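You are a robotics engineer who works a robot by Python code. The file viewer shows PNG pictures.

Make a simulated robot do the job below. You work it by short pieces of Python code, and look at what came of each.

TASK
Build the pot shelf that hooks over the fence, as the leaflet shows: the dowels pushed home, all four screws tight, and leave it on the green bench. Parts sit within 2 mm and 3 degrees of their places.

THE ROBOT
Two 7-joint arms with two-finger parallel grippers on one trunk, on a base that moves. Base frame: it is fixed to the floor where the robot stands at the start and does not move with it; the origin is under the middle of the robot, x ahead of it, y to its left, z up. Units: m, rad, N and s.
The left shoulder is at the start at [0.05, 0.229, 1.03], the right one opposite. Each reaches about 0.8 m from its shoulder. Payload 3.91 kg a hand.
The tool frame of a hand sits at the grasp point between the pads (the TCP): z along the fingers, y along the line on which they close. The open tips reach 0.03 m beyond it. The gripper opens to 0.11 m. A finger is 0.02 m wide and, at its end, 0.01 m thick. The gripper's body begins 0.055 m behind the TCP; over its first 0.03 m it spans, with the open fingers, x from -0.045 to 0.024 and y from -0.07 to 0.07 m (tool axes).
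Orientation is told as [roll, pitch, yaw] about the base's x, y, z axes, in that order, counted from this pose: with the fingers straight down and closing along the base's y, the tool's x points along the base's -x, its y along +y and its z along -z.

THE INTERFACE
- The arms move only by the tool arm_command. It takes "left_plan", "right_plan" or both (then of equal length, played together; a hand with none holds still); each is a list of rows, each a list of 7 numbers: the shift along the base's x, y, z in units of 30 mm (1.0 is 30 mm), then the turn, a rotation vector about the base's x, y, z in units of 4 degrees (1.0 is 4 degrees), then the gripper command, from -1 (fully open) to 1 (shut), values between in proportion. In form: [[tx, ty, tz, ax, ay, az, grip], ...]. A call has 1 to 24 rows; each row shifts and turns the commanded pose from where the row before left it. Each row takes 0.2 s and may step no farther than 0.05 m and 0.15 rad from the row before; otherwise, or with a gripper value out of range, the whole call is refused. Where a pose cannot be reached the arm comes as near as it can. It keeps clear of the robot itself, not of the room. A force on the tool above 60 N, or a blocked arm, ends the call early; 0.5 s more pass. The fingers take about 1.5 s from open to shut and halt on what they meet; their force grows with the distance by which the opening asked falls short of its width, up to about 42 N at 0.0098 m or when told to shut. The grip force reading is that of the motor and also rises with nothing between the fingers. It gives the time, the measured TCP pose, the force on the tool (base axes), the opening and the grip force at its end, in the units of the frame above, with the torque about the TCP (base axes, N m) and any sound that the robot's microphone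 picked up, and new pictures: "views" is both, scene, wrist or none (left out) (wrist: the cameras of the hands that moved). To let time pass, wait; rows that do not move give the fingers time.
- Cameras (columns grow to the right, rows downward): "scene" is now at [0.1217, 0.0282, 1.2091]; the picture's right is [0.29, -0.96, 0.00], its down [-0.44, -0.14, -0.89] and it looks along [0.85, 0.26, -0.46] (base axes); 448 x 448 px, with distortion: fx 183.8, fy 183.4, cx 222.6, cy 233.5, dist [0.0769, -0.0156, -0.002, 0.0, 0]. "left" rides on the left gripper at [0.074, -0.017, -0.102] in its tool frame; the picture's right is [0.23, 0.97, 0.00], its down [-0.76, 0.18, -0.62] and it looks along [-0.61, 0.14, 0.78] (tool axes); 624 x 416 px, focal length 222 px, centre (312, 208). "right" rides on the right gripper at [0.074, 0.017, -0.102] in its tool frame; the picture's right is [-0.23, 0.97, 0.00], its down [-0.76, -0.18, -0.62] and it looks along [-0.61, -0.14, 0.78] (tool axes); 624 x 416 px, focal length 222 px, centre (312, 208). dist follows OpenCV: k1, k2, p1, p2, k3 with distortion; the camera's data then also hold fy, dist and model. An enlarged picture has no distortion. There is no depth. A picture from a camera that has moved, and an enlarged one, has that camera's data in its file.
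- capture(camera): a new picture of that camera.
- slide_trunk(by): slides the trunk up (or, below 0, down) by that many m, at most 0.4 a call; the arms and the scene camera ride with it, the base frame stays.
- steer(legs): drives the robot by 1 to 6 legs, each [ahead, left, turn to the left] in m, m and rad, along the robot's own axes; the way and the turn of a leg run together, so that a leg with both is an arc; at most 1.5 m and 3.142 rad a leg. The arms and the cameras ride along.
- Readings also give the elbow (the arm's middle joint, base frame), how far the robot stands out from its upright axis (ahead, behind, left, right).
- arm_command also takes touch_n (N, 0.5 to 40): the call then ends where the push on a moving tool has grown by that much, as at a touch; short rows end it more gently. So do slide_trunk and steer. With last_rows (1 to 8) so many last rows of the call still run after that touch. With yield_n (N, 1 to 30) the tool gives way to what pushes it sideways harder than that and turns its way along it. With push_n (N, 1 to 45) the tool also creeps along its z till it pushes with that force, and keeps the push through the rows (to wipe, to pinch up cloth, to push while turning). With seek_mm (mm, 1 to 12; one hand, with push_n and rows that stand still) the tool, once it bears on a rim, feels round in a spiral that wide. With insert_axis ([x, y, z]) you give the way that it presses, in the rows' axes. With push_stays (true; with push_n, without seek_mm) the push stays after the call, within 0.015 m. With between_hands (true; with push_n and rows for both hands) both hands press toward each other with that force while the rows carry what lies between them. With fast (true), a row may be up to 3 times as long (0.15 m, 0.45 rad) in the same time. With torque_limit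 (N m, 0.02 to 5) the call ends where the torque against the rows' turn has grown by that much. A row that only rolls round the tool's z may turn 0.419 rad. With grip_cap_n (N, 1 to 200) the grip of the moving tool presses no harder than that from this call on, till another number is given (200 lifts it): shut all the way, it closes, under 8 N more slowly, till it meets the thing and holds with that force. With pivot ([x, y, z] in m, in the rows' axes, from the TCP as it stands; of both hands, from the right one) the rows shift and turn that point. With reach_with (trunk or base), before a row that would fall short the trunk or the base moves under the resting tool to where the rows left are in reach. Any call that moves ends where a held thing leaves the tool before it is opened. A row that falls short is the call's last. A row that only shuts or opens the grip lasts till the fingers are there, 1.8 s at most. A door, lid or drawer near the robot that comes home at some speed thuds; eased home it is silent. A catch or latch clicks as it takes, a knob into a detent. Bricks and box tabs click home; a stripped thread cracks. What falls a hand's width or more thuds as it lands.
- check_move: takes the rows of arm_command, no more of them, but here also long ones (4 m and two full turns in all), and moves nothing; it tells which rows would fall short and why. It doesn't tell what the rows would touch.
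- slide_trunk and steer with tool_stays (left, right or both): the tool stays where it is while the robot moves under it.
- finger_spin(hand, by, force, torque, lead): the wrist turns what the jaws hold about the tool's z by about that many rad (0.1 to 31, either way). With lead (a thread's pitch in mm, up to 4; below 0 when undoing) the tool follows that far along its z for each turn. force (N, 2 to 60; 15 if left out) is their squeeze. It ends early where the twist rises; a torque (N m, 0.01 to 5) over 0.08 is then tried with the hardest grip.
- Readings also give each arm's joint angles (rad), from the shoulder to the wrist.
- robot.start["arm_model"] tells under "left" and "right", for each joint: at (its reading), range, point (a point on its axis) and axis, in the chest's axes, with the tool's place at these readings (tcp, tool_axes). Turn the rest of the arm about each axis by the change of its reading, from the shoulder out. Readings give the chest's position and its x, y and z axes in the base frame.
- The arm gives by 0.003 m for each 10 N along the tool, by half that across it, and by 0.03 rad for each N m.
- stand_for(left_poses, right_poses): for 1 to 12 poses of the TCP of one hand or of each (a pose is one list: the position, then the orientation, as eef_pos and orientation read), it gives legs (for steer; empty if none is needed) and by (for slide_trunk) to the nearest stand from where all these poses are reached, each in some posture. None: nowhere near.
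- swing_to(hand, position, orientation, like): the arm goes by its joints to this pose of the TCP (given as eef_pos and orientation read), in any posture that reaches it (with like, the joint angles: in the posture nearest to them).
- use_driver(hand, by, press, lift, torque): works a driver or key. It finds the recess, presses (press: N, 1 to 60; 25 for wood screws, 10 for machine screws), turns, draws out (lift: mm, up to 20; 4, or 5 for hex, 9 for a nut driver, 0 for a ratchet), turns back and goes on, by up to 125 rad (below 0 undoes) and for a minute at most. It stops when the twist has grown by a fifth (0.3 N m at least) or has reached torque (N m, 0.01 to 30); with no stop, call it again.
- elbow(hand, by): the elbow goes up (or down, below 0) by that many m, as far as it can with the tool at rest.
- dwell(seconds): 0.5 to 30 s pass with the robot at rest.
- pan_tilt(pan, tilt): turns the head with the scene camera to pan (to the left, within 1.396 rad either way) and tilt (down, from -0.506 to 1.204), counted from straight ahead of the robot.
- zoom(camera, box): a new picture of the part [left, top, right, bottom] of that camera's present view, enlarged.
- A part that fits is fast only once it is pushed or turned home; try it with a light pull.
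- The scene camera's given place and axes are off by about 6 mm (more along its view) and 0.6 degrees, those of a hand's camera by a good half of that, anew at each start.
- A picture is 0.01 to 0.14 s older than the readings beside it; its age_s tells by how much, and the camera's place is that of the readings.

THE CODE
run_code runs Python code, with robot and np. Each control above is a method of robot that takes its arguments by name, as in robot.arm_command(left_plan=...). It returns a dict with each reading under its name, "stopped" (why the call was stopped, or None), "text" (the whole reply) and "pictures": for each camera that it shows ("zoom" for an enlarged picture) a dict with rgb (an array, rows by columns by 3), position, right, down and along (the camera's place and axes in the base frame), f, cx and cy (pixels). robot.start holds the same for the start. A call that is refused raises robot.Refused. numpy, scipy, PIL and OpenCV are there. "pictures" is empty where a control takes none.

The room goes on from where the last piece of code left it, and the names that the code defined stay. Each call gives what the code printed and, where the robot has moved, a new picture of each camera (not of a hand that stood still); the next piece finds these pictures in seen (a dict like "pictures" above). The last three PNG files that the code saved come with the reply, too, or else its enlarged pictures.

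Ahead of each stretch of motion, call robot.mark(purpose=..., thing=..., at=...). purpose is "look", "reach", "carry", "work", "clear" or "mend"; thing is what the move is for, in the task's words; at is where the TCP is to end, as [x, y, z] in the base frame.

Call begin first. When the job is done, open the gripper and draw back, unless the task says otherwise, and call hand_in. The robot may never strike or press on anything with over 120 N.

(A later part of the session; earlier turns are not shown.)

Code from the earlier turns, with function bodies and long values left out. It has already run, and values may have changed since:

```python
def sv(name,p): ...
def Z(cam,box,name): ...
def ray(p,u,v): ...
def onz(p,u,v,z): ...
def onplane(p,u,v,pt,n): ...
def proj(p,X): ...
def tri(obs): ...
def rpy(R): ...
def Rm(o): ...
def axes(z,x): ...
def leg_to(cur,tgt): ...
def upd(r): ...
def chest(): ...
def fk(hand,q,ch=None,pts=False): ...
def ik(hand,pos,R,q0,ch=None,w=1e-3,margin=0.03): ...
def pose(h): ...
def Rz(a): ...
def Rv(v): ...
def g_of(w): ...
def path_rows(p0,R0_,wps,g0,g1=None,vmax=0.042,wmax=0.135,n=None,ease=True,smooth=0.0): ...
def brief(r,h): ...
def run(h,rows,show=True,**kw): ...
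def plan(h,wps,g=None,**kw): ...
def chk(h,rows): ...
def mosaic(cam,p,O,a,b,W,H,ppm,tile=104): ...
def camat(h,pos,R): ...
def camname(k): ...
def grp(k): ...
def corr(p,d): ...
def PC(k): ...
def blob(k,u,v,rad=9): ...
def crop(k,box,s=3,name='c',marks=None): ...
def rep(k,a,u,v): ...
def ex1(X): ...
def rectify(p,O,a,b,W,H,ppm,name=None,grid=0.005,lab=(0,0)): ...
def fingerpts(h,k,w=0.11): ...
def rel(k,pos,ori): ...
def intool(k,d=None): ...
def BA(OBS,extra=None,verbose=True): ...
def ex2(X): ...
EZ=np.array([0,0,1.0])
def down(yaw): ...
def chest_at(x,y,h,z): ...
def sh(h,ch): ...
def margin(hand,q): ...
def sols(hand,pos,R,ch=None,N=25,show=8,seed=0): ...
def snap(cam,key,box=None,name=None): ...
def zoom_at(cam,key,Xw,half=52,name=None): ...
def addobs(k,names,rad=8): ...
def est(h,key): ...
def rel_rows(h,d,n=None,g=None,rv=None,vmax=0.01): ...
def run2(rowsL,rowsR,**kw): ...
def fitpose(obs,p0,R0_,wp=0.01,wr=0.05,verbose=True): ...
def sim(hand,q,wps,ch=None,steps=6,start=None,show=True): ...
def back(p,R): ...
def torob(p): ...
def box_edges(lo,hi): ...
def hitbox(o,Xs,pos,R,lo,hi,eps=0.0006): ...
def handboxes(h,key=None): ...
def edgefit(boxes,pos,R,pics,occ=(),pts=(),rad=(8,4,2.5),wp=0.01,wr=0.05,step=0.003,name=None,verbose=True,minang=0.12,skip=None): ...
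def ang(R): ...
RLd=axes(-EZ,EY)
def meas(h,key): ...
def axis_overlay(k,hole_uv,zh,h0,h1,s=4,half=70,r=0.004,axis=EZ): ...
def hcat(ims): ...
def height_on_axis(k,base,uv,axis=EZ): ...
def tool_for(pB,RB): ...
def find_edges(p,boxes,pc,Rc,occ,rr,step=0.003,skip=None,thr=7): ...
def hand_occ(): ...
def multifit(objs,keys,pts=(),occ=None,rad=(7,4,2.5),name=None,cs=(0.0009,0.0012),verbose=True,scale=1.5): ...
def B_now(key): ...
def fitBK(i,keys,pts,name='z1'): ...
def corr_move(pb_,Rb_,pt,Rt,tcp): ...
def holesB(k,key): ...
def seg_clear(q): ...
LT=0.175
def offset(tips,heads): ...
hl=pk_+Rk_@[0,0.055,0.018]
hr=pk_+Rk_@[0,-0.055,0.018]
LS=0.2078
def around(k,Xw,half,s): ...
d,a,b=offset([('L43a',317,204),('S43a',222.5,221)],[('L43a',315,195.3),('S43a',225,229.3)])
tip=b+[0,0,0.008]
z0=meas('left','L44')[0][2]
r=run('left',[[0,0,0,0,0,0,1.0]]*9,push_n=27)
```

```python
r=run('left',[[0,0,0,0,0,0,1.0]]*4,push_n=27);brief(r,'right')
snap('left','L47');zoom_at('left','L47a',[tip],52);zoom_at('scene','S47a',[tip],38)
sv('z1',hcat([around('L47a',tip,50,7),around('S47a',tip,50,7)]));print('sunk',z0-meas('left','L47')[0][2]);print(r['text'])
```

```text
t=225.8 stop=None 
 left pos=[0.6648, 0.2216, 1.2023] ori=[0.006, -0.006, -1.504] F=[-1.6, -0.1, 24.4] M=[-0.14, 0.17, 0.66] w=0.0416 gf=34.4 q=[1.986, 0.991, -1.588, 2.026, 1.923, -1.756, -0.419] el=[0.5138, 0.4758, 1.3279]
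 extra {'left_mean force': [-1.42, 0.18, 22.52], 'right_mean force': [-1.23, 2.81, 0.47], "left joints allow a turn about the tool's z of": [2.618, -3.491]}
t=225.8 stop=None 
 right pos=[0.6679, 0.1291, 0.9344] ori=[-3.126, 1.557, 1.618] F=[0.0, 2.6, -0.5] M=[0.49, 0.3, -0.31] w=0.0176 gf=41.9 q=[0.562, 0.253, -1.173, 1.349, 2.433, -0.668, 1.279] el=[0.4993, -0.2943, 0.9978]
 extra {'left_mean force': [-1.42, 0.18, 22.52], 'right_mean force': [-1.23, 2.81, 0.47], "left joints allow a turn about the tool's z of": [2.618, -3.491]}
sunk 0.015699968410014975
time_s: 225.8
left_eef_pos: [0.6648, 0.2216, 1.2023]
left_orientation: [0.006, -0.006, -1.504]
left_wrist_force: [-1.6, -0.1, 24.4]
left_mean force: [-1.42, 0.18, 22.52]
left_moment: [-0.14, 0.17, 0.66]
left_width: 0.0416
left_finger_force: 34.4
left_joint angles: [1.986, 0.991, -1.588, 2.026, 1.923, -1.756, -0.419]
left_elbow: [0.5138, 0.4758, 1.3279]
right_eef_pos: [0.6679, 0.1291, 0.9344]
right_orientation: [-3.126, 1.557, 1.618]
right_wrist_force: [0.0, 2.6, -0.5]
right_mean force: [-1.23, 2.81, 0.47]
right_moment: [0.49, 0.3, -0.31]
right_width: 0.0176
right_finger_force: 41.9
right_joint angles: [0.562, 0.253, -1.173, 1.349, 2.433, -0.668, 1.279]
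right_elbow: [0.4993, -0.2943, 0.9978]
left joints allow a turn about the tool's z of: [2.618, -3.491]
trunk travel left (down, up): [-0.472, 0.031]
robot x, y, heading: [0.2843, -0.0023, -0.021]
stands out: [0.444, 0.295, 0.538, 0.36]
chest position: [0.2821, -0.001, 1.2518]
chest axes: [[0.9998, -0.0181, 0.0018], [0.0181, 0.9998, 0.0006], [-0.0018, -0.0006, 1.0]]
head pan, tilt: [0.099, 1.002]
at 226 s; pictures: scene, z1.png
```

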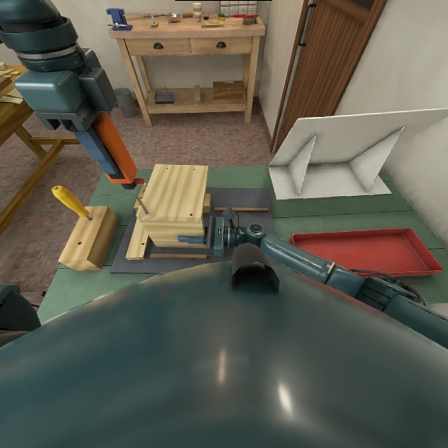

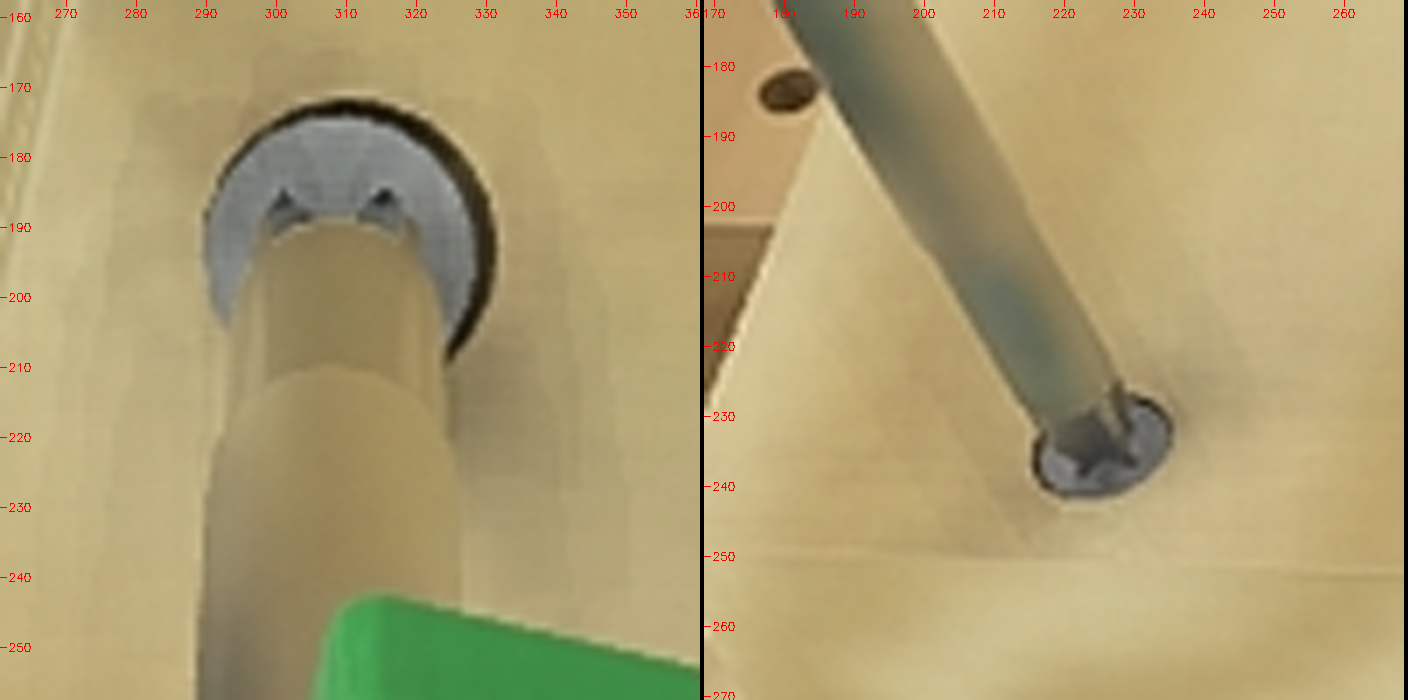

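```python
r=run('left',[[0,0,0,0,0,0,1.0]]*4,push_n=30);brief(r,'right')
snap('left','L48');zoom_at('left','L48a',[tip],52);zoom_at('scene','S48a',[tip],38)
sv('z1',hcat([around('L48a',tip,50,7),around('S48a',tip,50,7)]));print('sunk',z0-meas('left','L48')[0][2])
```

```text
t=227.1 stop=None 
 left pos=[0.6645, 0.2212, 1.2021] ori=[0.006, -0.004, -1.505] F=[-1.3, -0.4, 26.2] M=[-0.06, 0.19, 0.58] w=0.0416 gf=34.1 q=[1.986, 0.991, -1.588, 2.03, 1.922, -1.756, -0.417] el=[0.5138, 0.4758, 1.3279]
 extra {'left_mean force': [-1.39, 0.37, 26.24], 'right_mean force': [-1.31, 2.84, -0.13], "left joints allow a turn about the tool's z of": [2.618, -3.491]}
t=227.1 stop=None 
 right pos=[0.6677, 0.129, 0.9344] ori=[3.122, 1.558, 1.582] F=[-0.9, 3.0, -0.8] M=[0.62, 0.29, -0.51] w=0.0176 gf=42.0 q=[0.56, 0.253, -1.173, 1.351, 2.433, -0.665, 1.278] el=[0.4993, -0.2943, 0.9978]
 extra {'left_mean force': [-1.39, 0.37, 26.24], 'right_mean force': [-1.31, 2.84, -0.13], "left joints allow a turn about the tool's z of": [2.618, -3.491]}
sunk 0.01565435374712676
at 227 s; pictures: scene, z1.png
```

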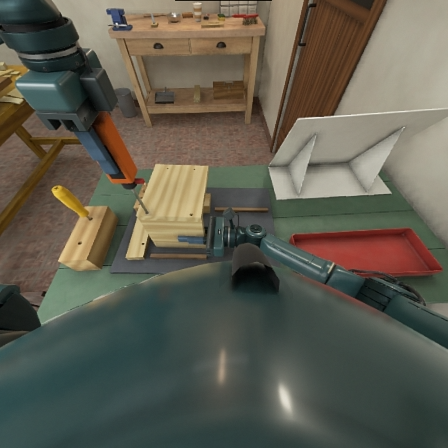

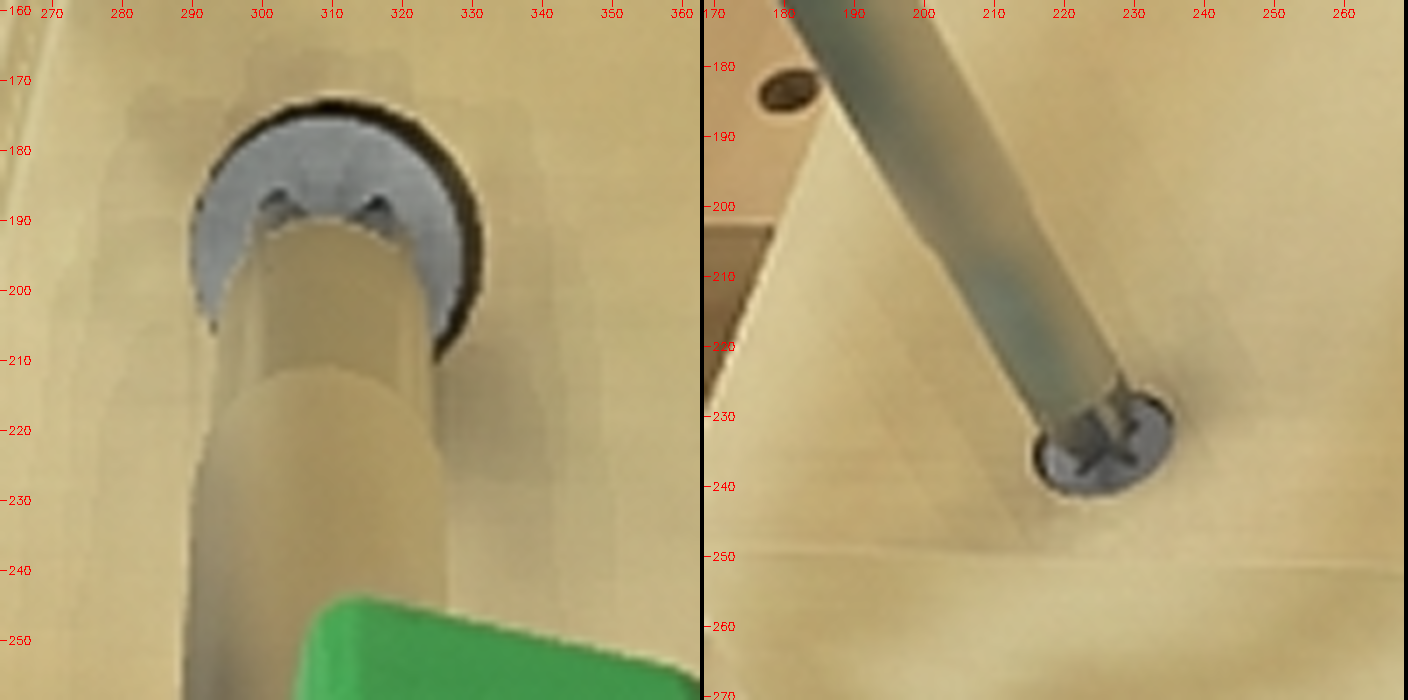

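```python
r=upd(robot.dwell(seconds=1.0));brief(r,'left')
snap('left','L49');zoom_at('left','L49a',[tip],52);zoom_at('scene','S49a',[tip],38)
sv('z1',hcat([around('L49a',tip,50,7),around('S49a',tip,50,7)]))
snap('right','R49b',[190,0,330,93],'z2');
```

```text
t=228.1 stop=None 
 left pos=[0.6645, 0.2213, 1.2019] ori=[0.006, -0.004, -1.506] F=[-1.6, 0.6, 25.9] M=[0.03, 0.23, 0.67] w=0.0416 gf=34.2 q=[1.986, 0.991, -1.588, 2.03, 1.922, -1.756, -0.417] el=[0.5138, 0.4758, 1.3279]
 extra {'left_mean force': [-1.56, 0.28, 26.78], 'right_mean force': [-1.57, 2.84, 0.16]}
at 229 s; pictures: scene, z1.png, z2.png
```

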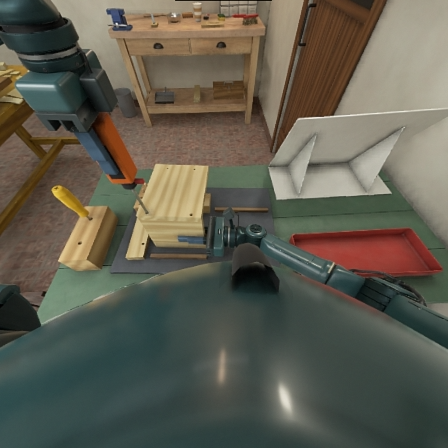

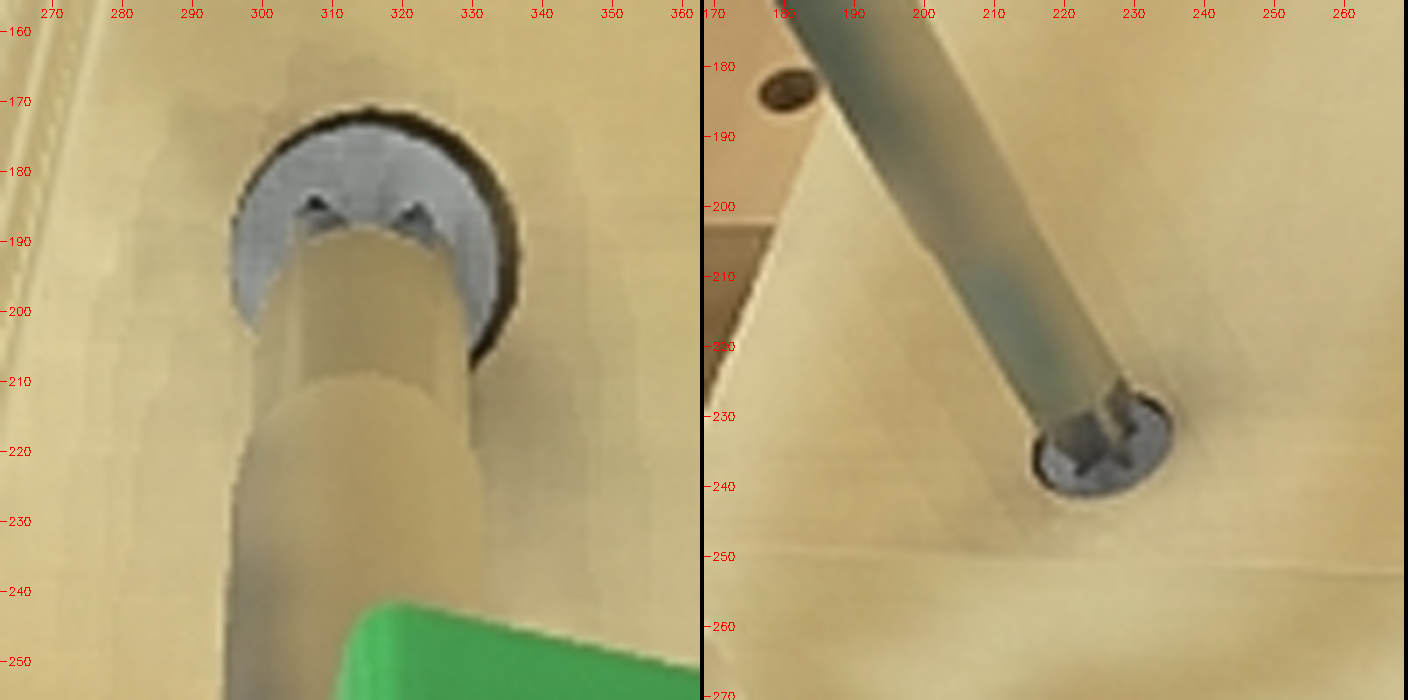

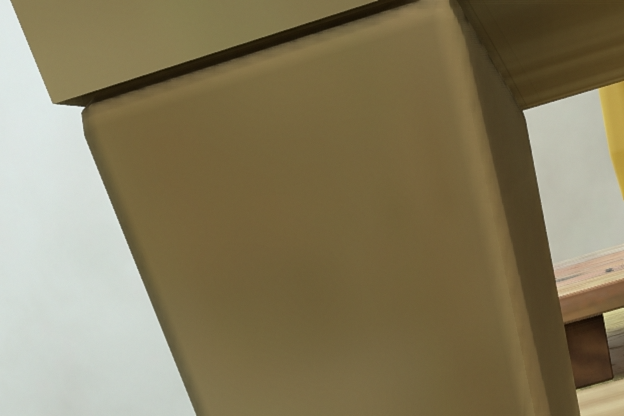

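```python
robot.mark(purpose='reach',thing='screw',at=[0.833,0.302,0.9115+LT])
p0,_=pose('left')
s2=np.array([0.8332,0.3022,0.9115])
rows=rel_rows('left',[0,0,0.014],n=1)+path_rows(p0,RLd,[(p0+[0,0,0.015],RLd),([0.72,0.29,1.228],RLd),([0.81,0.315,1.17],RLd),(s2+[0,0.003,LT+0.025],RLd),(s2+[0,0,LT+0.006],RLd)],1.0,vmax=0.033)
r=run('left',rows)
snap('left','L50');pl,Rl=pose('left');tip=pl+Rl@[0,0,LT]
zoom_at('left','L50a',[tip],52);zoom_at('right','R50a',[tip],52);zoom_at('scene','S50a',[hl],38,'z2')
sv('z1',hcat([around('L50a',tip,50,7),around('R50a',tip-EZ*0.003,50,7)]))
```

```text
t=231.4 stop=None 
 left pos=[0.8337, 0.3038, 1.0913] ori=[0.0, 0.002, -1.527] F=[0.1, -0.4, -2.2] M=[-0.01, 0.01, 0.0] w=0.0417 gf=33.9 q=[1.702, 0.824, -1.684, 1.346, 1.66, -1.576, -0.99] el=[0.5636, 0.4362, 1.2799]
 extra {"left joints allow a turn about the tool's z of": [1.92, -4.014]}
at 233 s; pictures: scene, right, left, z2.png, z1.png
```

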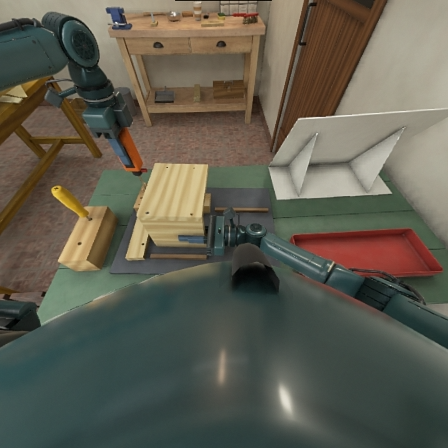

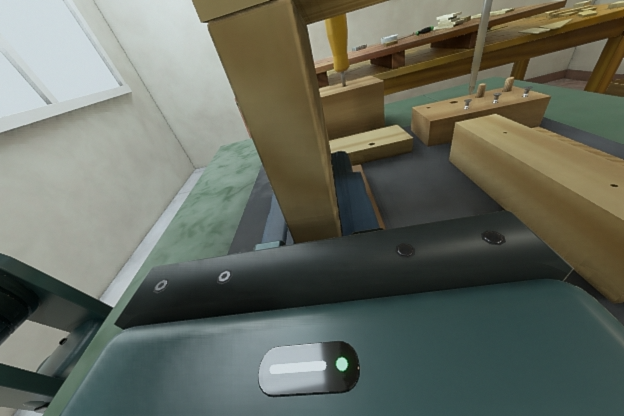

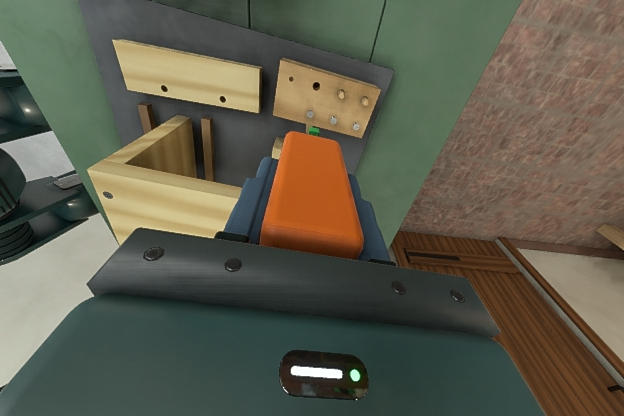

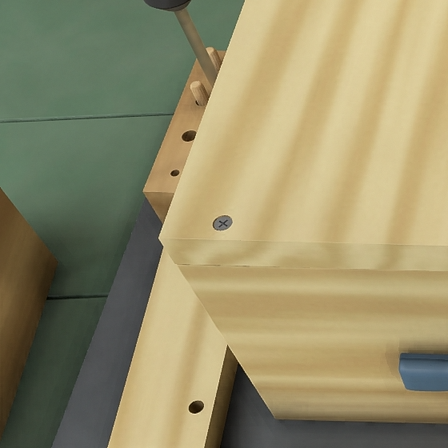

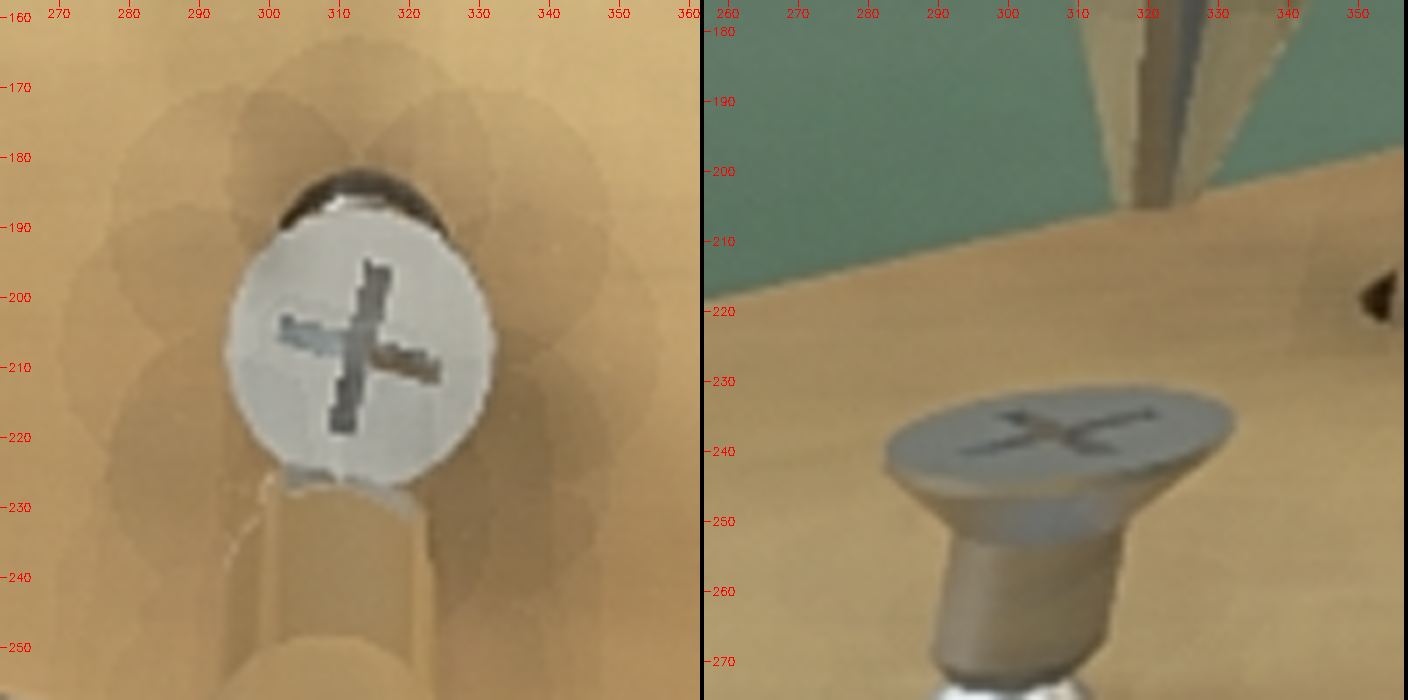

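```python
d,a,b=offset([('L50a',309,233.5),('R50a',321,204)],[('L50a',313,207.3),('R50a',307.5,237.5)])
pl,Rl=meas('left','L50');print('tip in tool',Rl.T@(a-pl))
robot.mark(purpose='work',thing='screw',at=list(b+[0,0,LT-0.002]))
r=run('left',rel_rows('left',[d[0],d[1],0],n=2,rv=[0,0,0.25])+rel_rows('left',[0,0,-0.001],n=3,rv=[0,0,0.42]))
snap('left','L51');pl,Rl=pose('left');tip=pl+Rl@[0,0,LT]
zoom_at('left','L51a',[tip],52);zoom_at('right','R51a',[tip],52)
sv('z1',hcat([around('L51a',tip,50,7),around('R51a',tip-EZ*0.003,50,7)]))
```

```text
tip [0.8338 0.3001 0.9181] [0.0005, 0.0005] target [0.8339 0.3033 0.9115] [0.0002, 0.0002] target-tip mm [ 0.14  3.15 -6.55]
tip in tool [-0.0035 -0.0002  0.1729]
t=235.2 stop=None 
 left pos=[0.835, 0.3056, 1.0925] ori=[-0.002, 0.001, -0.849] F=[0.9, 0.4, -3.5] M=[-0.02, -0.01, 0.03] w=0.0417 gf=34.4 q=[1.716, 0.822, -1.702, 1.333, 1.674, -1.573, -0.328] el=[0.5654, 0.4386, 1.2816]
 extra {"left joints allow a turn about the tool's z of": [2.618, -3.316]}
at 237 s; pictures: scene, left, z1.png
```

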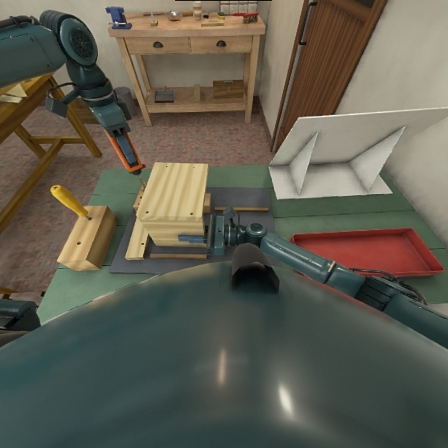

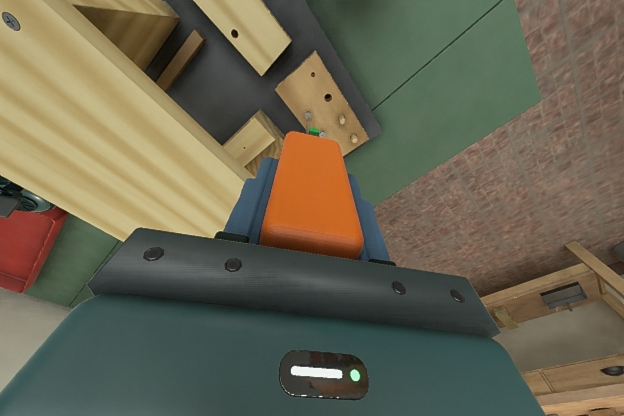

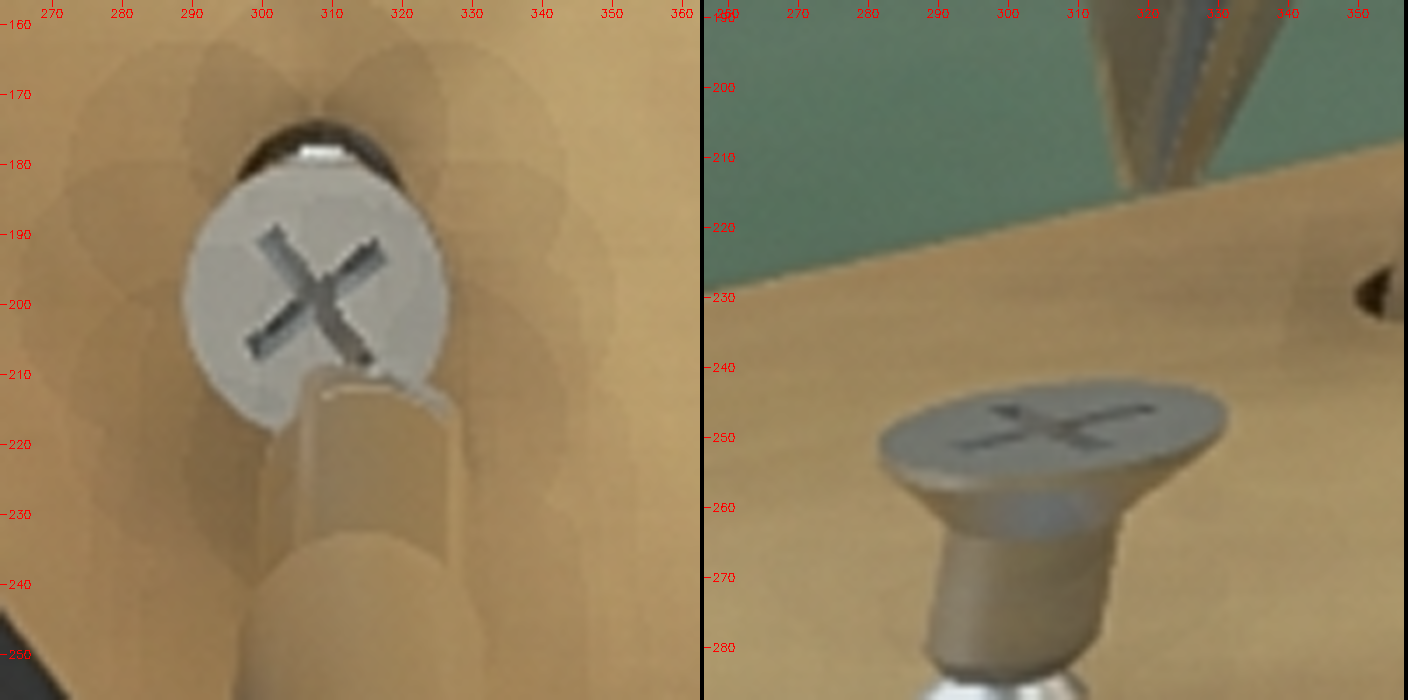

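```python
d,a,b=offset([('L51a',315,217.5),('R51a',322,213.5)],[('L51a',307.7,198.7),('R51a',306.5,248.5)])
pl,Rl=meas('left','L51');TO=Rl.T@(a-pl);print('tip in tool',TO)
r=run('left',rel_rows('left',[d[0],d[1],-0.001],n=2)+rel_rows('left',[0,0,-0.011],n=6),touch_n=3.5)
snap('left','L52');pl,Rl=pose('left');tip=pl+Rl@TO
zoom_at('left','L52a',[tip],52);zoom_at('right','R52a',[tip],52)
sv('z1',hcat([around('L52a',tip,50,7),around('R52a',tip,50,7)]))
```

```text
tip [0.836  0.3049 0.9187] [0.0, 0.0] target [0.8339 0.3047 0.913 ] [0.0004, 0.0004] target-tip mm [-2.13 -0.26 -5.71]
tip in tool [-0.0018  0.0003  0.1726]
t=242.5 stop=stopped in row 8 (left hand): the force on the tool changed by as much as was asked; the commanded pose now lies on the row's line, as far along as the tool got 
 left pos=[0.8337, 0.3044, 1.0835] ori=[-0.005, 0.002, -0.855] F=[0.0, 0.7, -2.6] M=[0.0, -0.01, -0.04] w=0.0417 gf=34.2 q=[1.698, 0.827, -1.714, 1.344, 1.667, -1.545, -0.328] el=[0.5637, 0.4387, 1.2811]
 extra {"left joints allow a turn about the tool's z of": [2.618, -3.316], 'stopped in row 8 (left hand)': "the force on the tool changed by as much as was asked; the commanded pose now lies on the row's line, as far along as the tool got"}
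at 243 s; pictures: scene, left, z1.png
```

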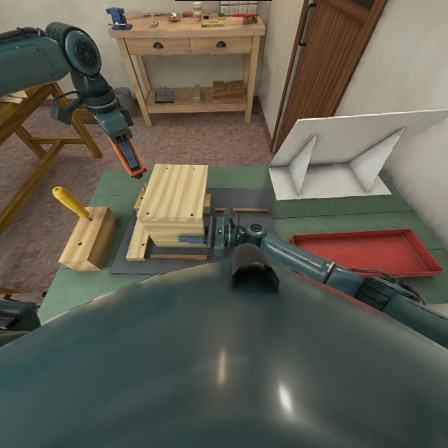

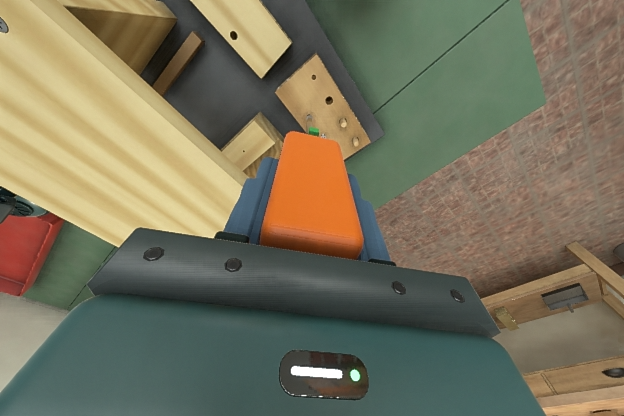

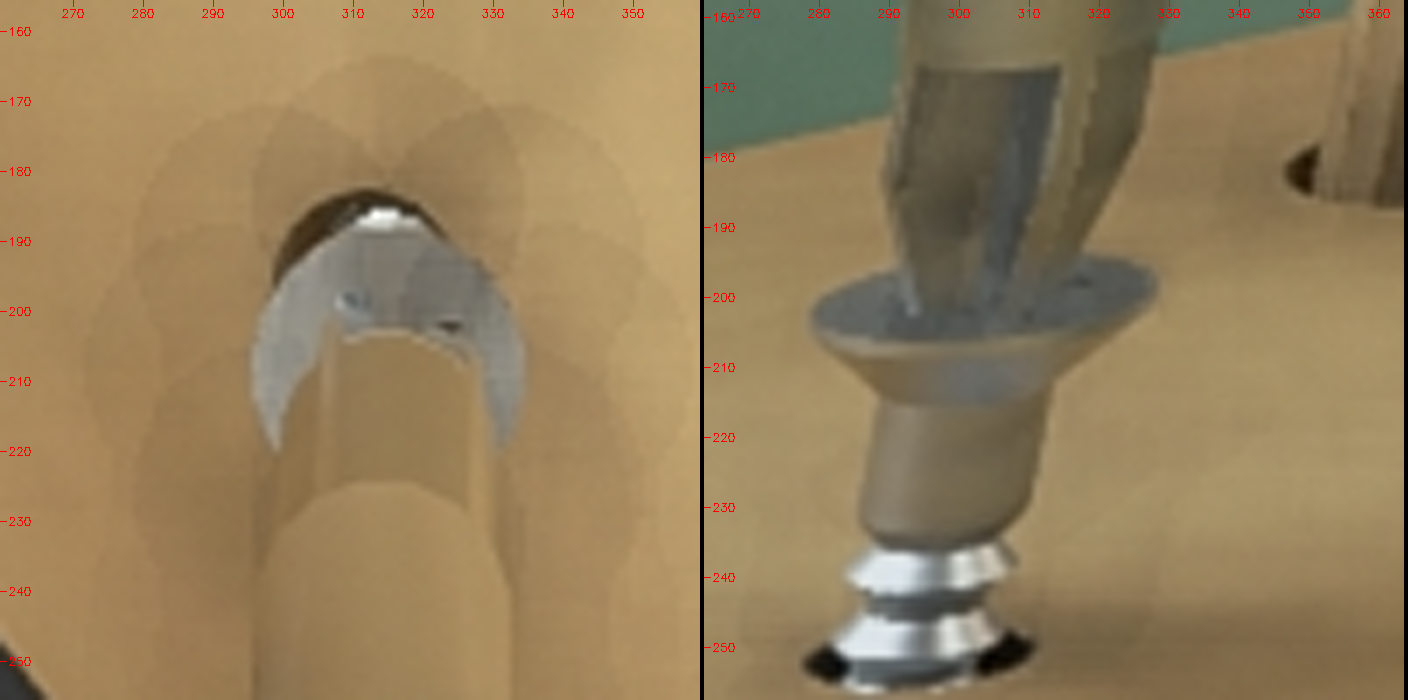

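```python
robot.mark(purpose='carry',thing='screw',at=list(hr+[0,0,LS]))
r=run('left',rel_rows('left',[0,0,0.006],n=2)+rel_rows('left',[0,0,0.034],n=4))
snap('left','L53');pl,Rl=pose('left');tip=pl+Rl@(TO+[0,0,0.033])
zoom_at('left','L53a',[tip],52);zoom_at('right','R53a',[tip+EZ*0.012],60,'z2')
sv('z1',hcat([around('L53a',tip,50,7),around('R53a',tip,50,7)]))
snap('right','R53');zoom_at('scene','S53a',[hr],38,'z3');
```

```text
t=244.3 stop=None 
 left pos=[0.8344, 0.3049, 1.1226] ori=[-0.005, 0.002, -0.855] F=[-0.1, -0.4, -3.7] M=[-0.03, 0.0, -0.02] w=0.0417 gf=34.3 q=[1.752, 0.815, -1.677, 1.318, 1.688, -1.63, -0.337] el=[0.5641, 0.4357, 1.2937]
 extra {"left joints allow a turn about the tool's z of": [2.618, -3.316]}
at 244 s; pictures: scene, right, left, z2.png, z1.png, z3.png
```

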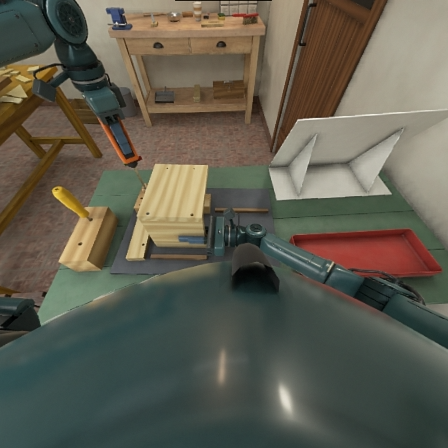

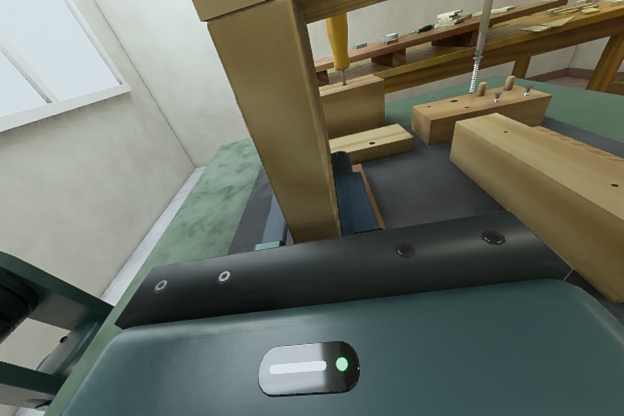

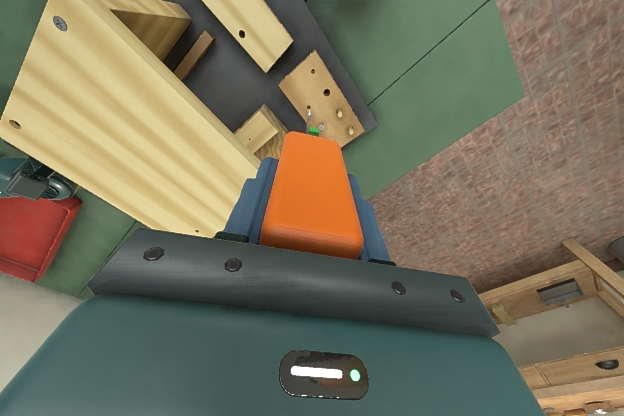

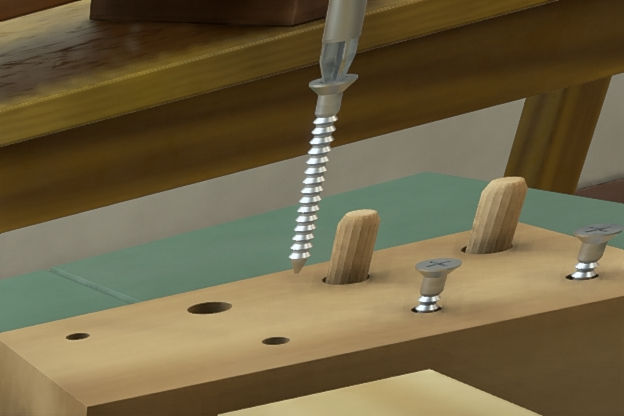

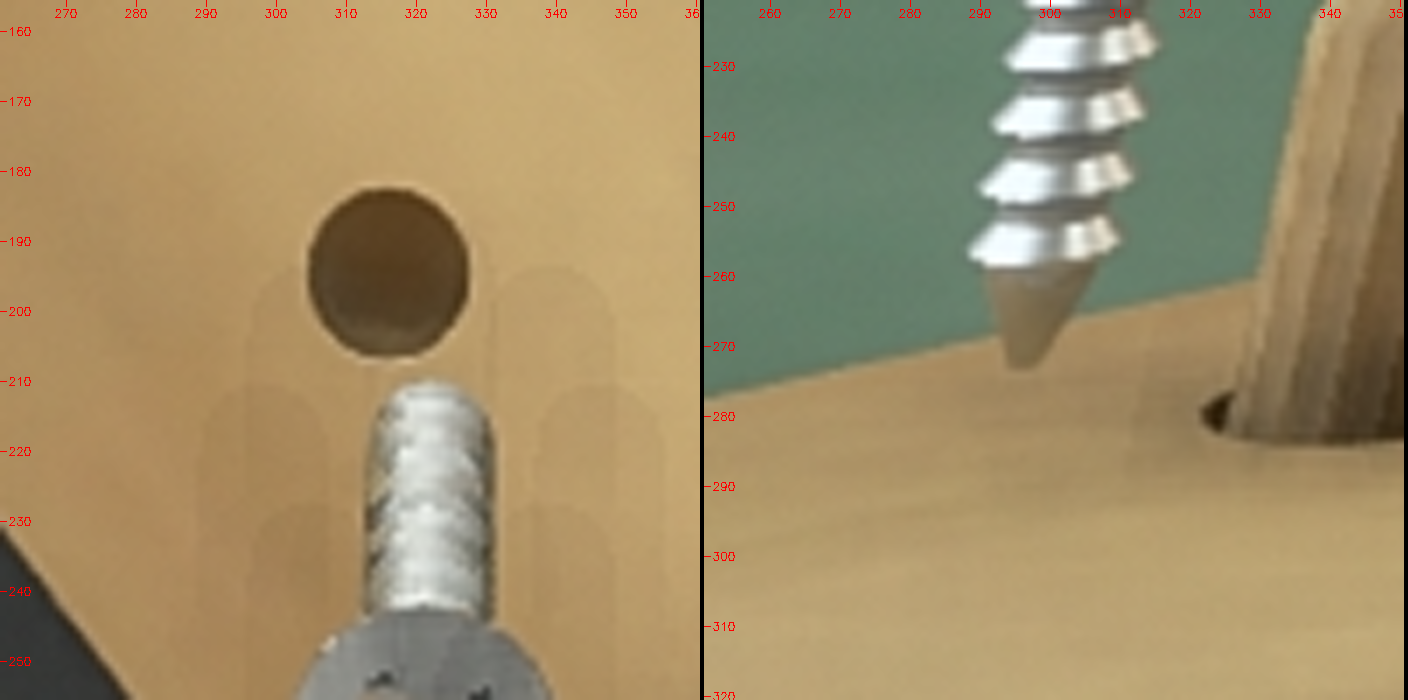

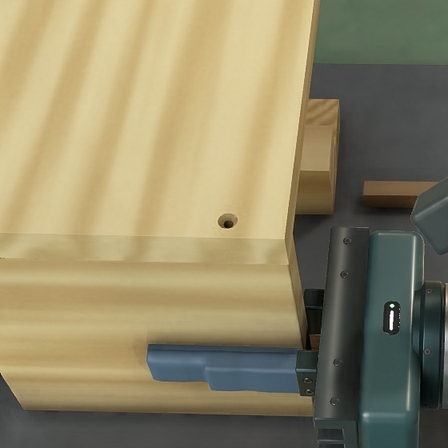

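```python
st,e=tri([(PC('L53a'),322,215),(PC('R53a'),296,273)]);pl,Rl=meas('left','L53');SO=Rl.T@(st-pl);print(SO,e)
hr=onz(PC('S53a'),227.5,220.5,1.03);print(hr)
tgt=hr+[0,0,0.006]-RLd@SO
rows=plan('left',[([0.815,0.30,1.235],Rz(0.4)@RLd),([0.79,0.265,1.256],Rz(0.3)@RLd),(tgt+[0.02,0.025,0.014],RLd),(tgt,RLd)],vmax=0.03,wmax=0.1)
r=run('left',rows)
snap('left','L54');pl,Rl=pose('left');tip=pl+Rl@SO
zoom_at('left','L54a',[tip],52);zoom_at('scene','S54a',[tip],38)
sv('z1',hcat([around('L54a',tip,50,7),around('S54a',tip,50,7)]))
```

```text
[-0.0015  0.0009  0.2061] [0.0016, 0.0016]
[0.6719 0.1077 1.03  ]
t=247.4 stop=None 
 left pos=[0.6696, 0.1088, 1.241] ori=[0.006, 0.002, -1.515] F=[0.2, -0.3, -2.7] M=[0.01, 0.0, 0.01] w=0.0417 gf=34.5 q=[2.054, 0.621, -1.553, 1.871, 2.032, -1.735, -0.208] el=[0.5728, 0.3897, 1.3766]
 extra {"left joints allow a turn about the tool's z of": [2.793, -3.84]}
at 247 s; pictures: scene, left, z1.png
```

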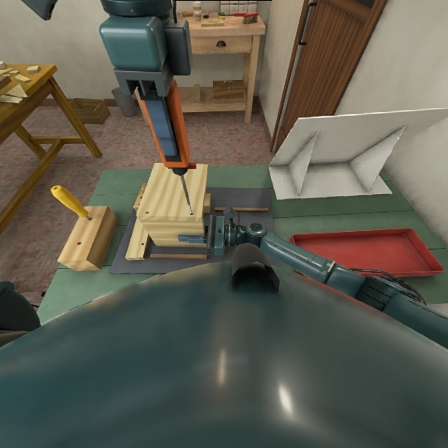

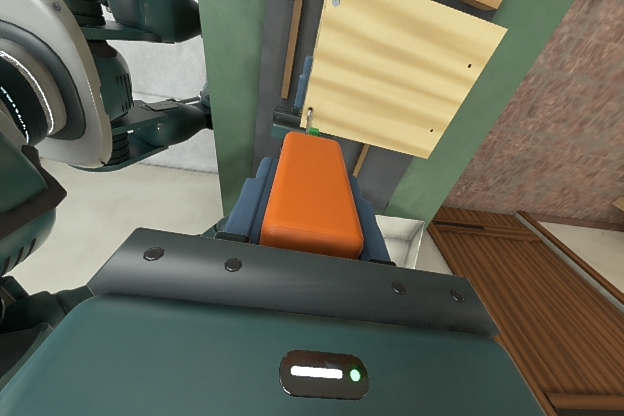

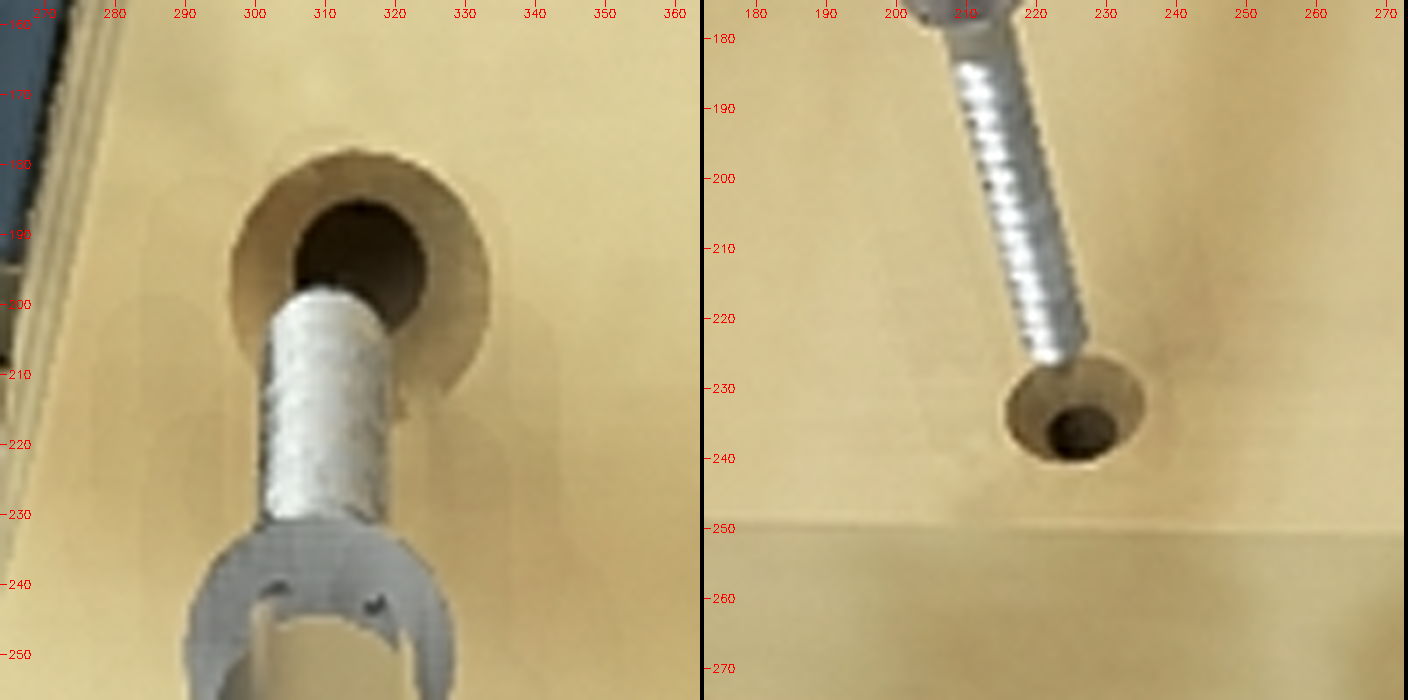

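```python
d,a,b=offset([('L54a',310.5,202),('S54a',224,228)],[('L54a',315,196.5),('S54a',225.7,232.8)])
robot.mark(purpose='work',thing='screw',at=list(b+[0,0,LT-0.004]))
za=meas('left','L54')[0][2]
r=run('left',rel_rows('left',[d[0],d[1],-0.002],n=2)+rel_rows('left',[0,0,-0.03],n=10),touch_n=4)
snap('left','L55');z0=meas('left','L55')[0][2];dep=za-z0+d[2];print('tip depth',dep)
tip=b+[0,0,0.008]
if 0.0175<dep<0.024:
    r=run('left',[[0,0,0,0,0,0,1.0]]*24,push_n=28);brief(r,'right')
snap('left','L56');zoom_at('left','L56a',[tip],52);zoom_at('scene','S56a',[tip],38)
sv('z1',hcat([around('L56a',tip,50,7),around('S56a',tip,50,7)]));print('sunk',z0-meas('left','L56')[0][2])
```

```text
tip [0.671  0.1082 1.0339] [0.0004, 0.0004] target [0.672  0.1084 1.0294] [0.0005, 0.0005] target-tip mm [ 1.01  0.2  -4.47]
t=250.3 stop=stopped in row 12 (left hand): the force on the tool changed by as much as was asked; the commanded pose now lies on the row's line, as far along as the tool got 
 left pos=[0.671, 0.1085, 1.2149] ori=[0.007, 0.004, -1.516] F=[0.8, -0.3, -1.9] M=[-0.01, -0.07, 0.05] w=0.0417 gf=34.6 q=[2.005, 0.635, -1.571, 1.913, 1.981, -1.693, -0.195] el=[0.5769, 0.3932, 1.3626]
 extra {"left joints allow a turn about the tool's z of": [2.793, -3.665], 'stopped in row 12 (left hand)': "the force on the tool changed by as much as was asked; the commanded pose now lies on the row's line, as far along as the tool got"}
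tip depth 0.02105083690470333
t=255.3 stop=None 
 left pos=[0.6695, 0.1094, 1.2015] ori=[0.009, -0.003, -1.508] F=[-1.3, 0.2, 23.8] M=[0.08, 0.19, 0.4] w=0.042 gf=34.0 q=[1.976, 0.644, -1.58, 1.936, 1.948, -1.669, -0.182] el=[0.5779, 0.3925, 1.3531]
 extra {'left_mean force': [-0.77, 1.33, 20.55], 'right_mean force': [2.93, -0.2, -4.59], "left joints allow a turn about the tool's z of": [2.793, -3.665]}
t=255.3 stop=None 
 right pos=[0.6712, 0.1291, 0.9359] ori=[2.292, 1.559, 0.754] F=[4.3, 0.5, -3.8] M=[-0.25, 0.46, -0.51] w=0.0176 gf=42.1 q=[0.572, 0.257, -1.175, 1.351, 2.428, -0.667, 1.285] el=[0.4958, -0.2956, 0.9973]
 extra {'left_mean force': [-0.77, 1.33, 20.55], 'right_mean force': [2.93, -0.2, -4.59], "left joints allow a turn about the tool's z of": [2.793, -3.665]}
sunk 0.013594415854682351
at 256 s; pictures: scene, right, left, z1.png
```

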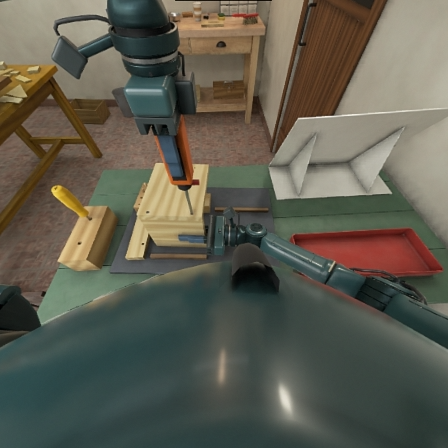

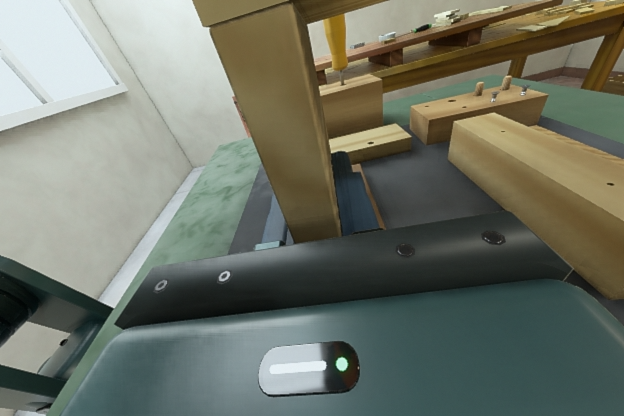

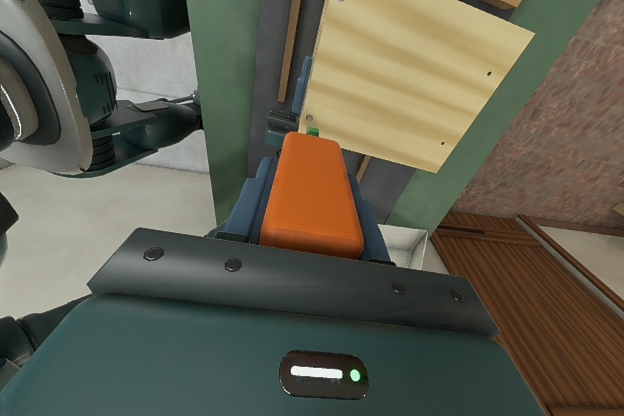

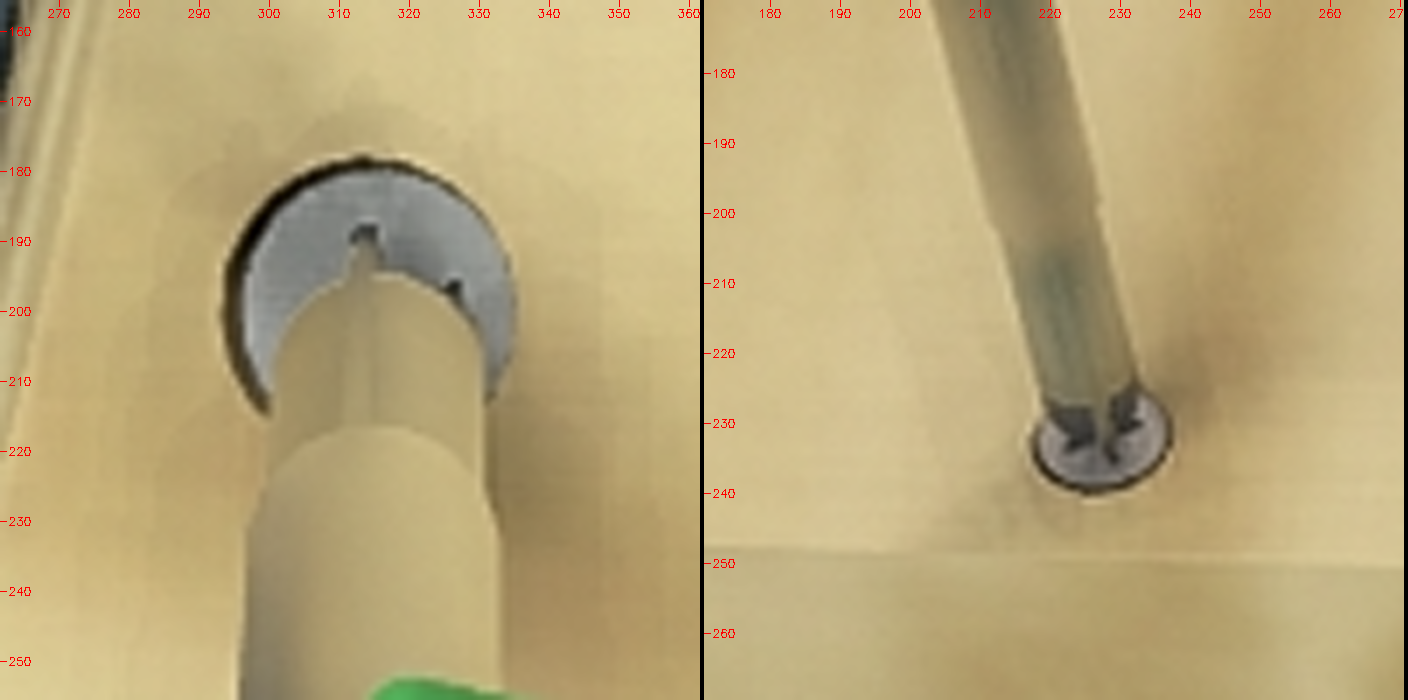

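```python
r=run('left',[[0,0,0,0,0,0,1.0]]*10,push_n=29)
snap('left','L57');zoom_at('left','L57a',[tip],52)
r=upd(robot.dwell(seconds=0.6));brief(r,'left')
snap('left','L58');zoom_at('left','L58a',[tip],52)
sv('z1',hcat([around('L57a',tip,50,7),around('L58a',tip,50,7)]));print('sunk',z0-meas('left','L58')[0][2])
```

```text
t=258.2 stop=None 
 left pos=[0.6695, 0.1084, 1.1996] ori=[0.014, -0.004, -1.5] F=[-1.6, 0.7, 26.2] M=[0.1, 0.13, 0.71] w=0.042 gf=34.6 q=[1.97, 0.649, -1.58, 1.943, 1.944, -1.663, -0.171] el=[0.5768, 0.3942, 1.3543]
 extra {'left_mean force': [-0.93, 1.05, 25.19], 'right_mean force': [3.43, -0.69, -3.7], "left joints allow a turn about the tool's z of": [2.793, -3.665]}
t=259.3 stop=None 
 left pos=[0.6696, 0.1079, 1.1994] ori=[0.01, -0.002, -1.498] F=[-0.9, 1.3, 25.0] M=[0.22, 0.08, 0.62] w=0.042 gf=33.9 q=[1.97, 0.646, -1.58, 1.941, 1.944, -1.665, -0.169] el=[0.5812, 0.3938, 1.3509]
 extra {'left_mean force': [-1.01, 1.09, 25.01], 'right_mean force': [3.07, -1.2, -3.44]}
sunk 0.015461351577072291
at 259 s; pictures: scene, right, z1.png
```

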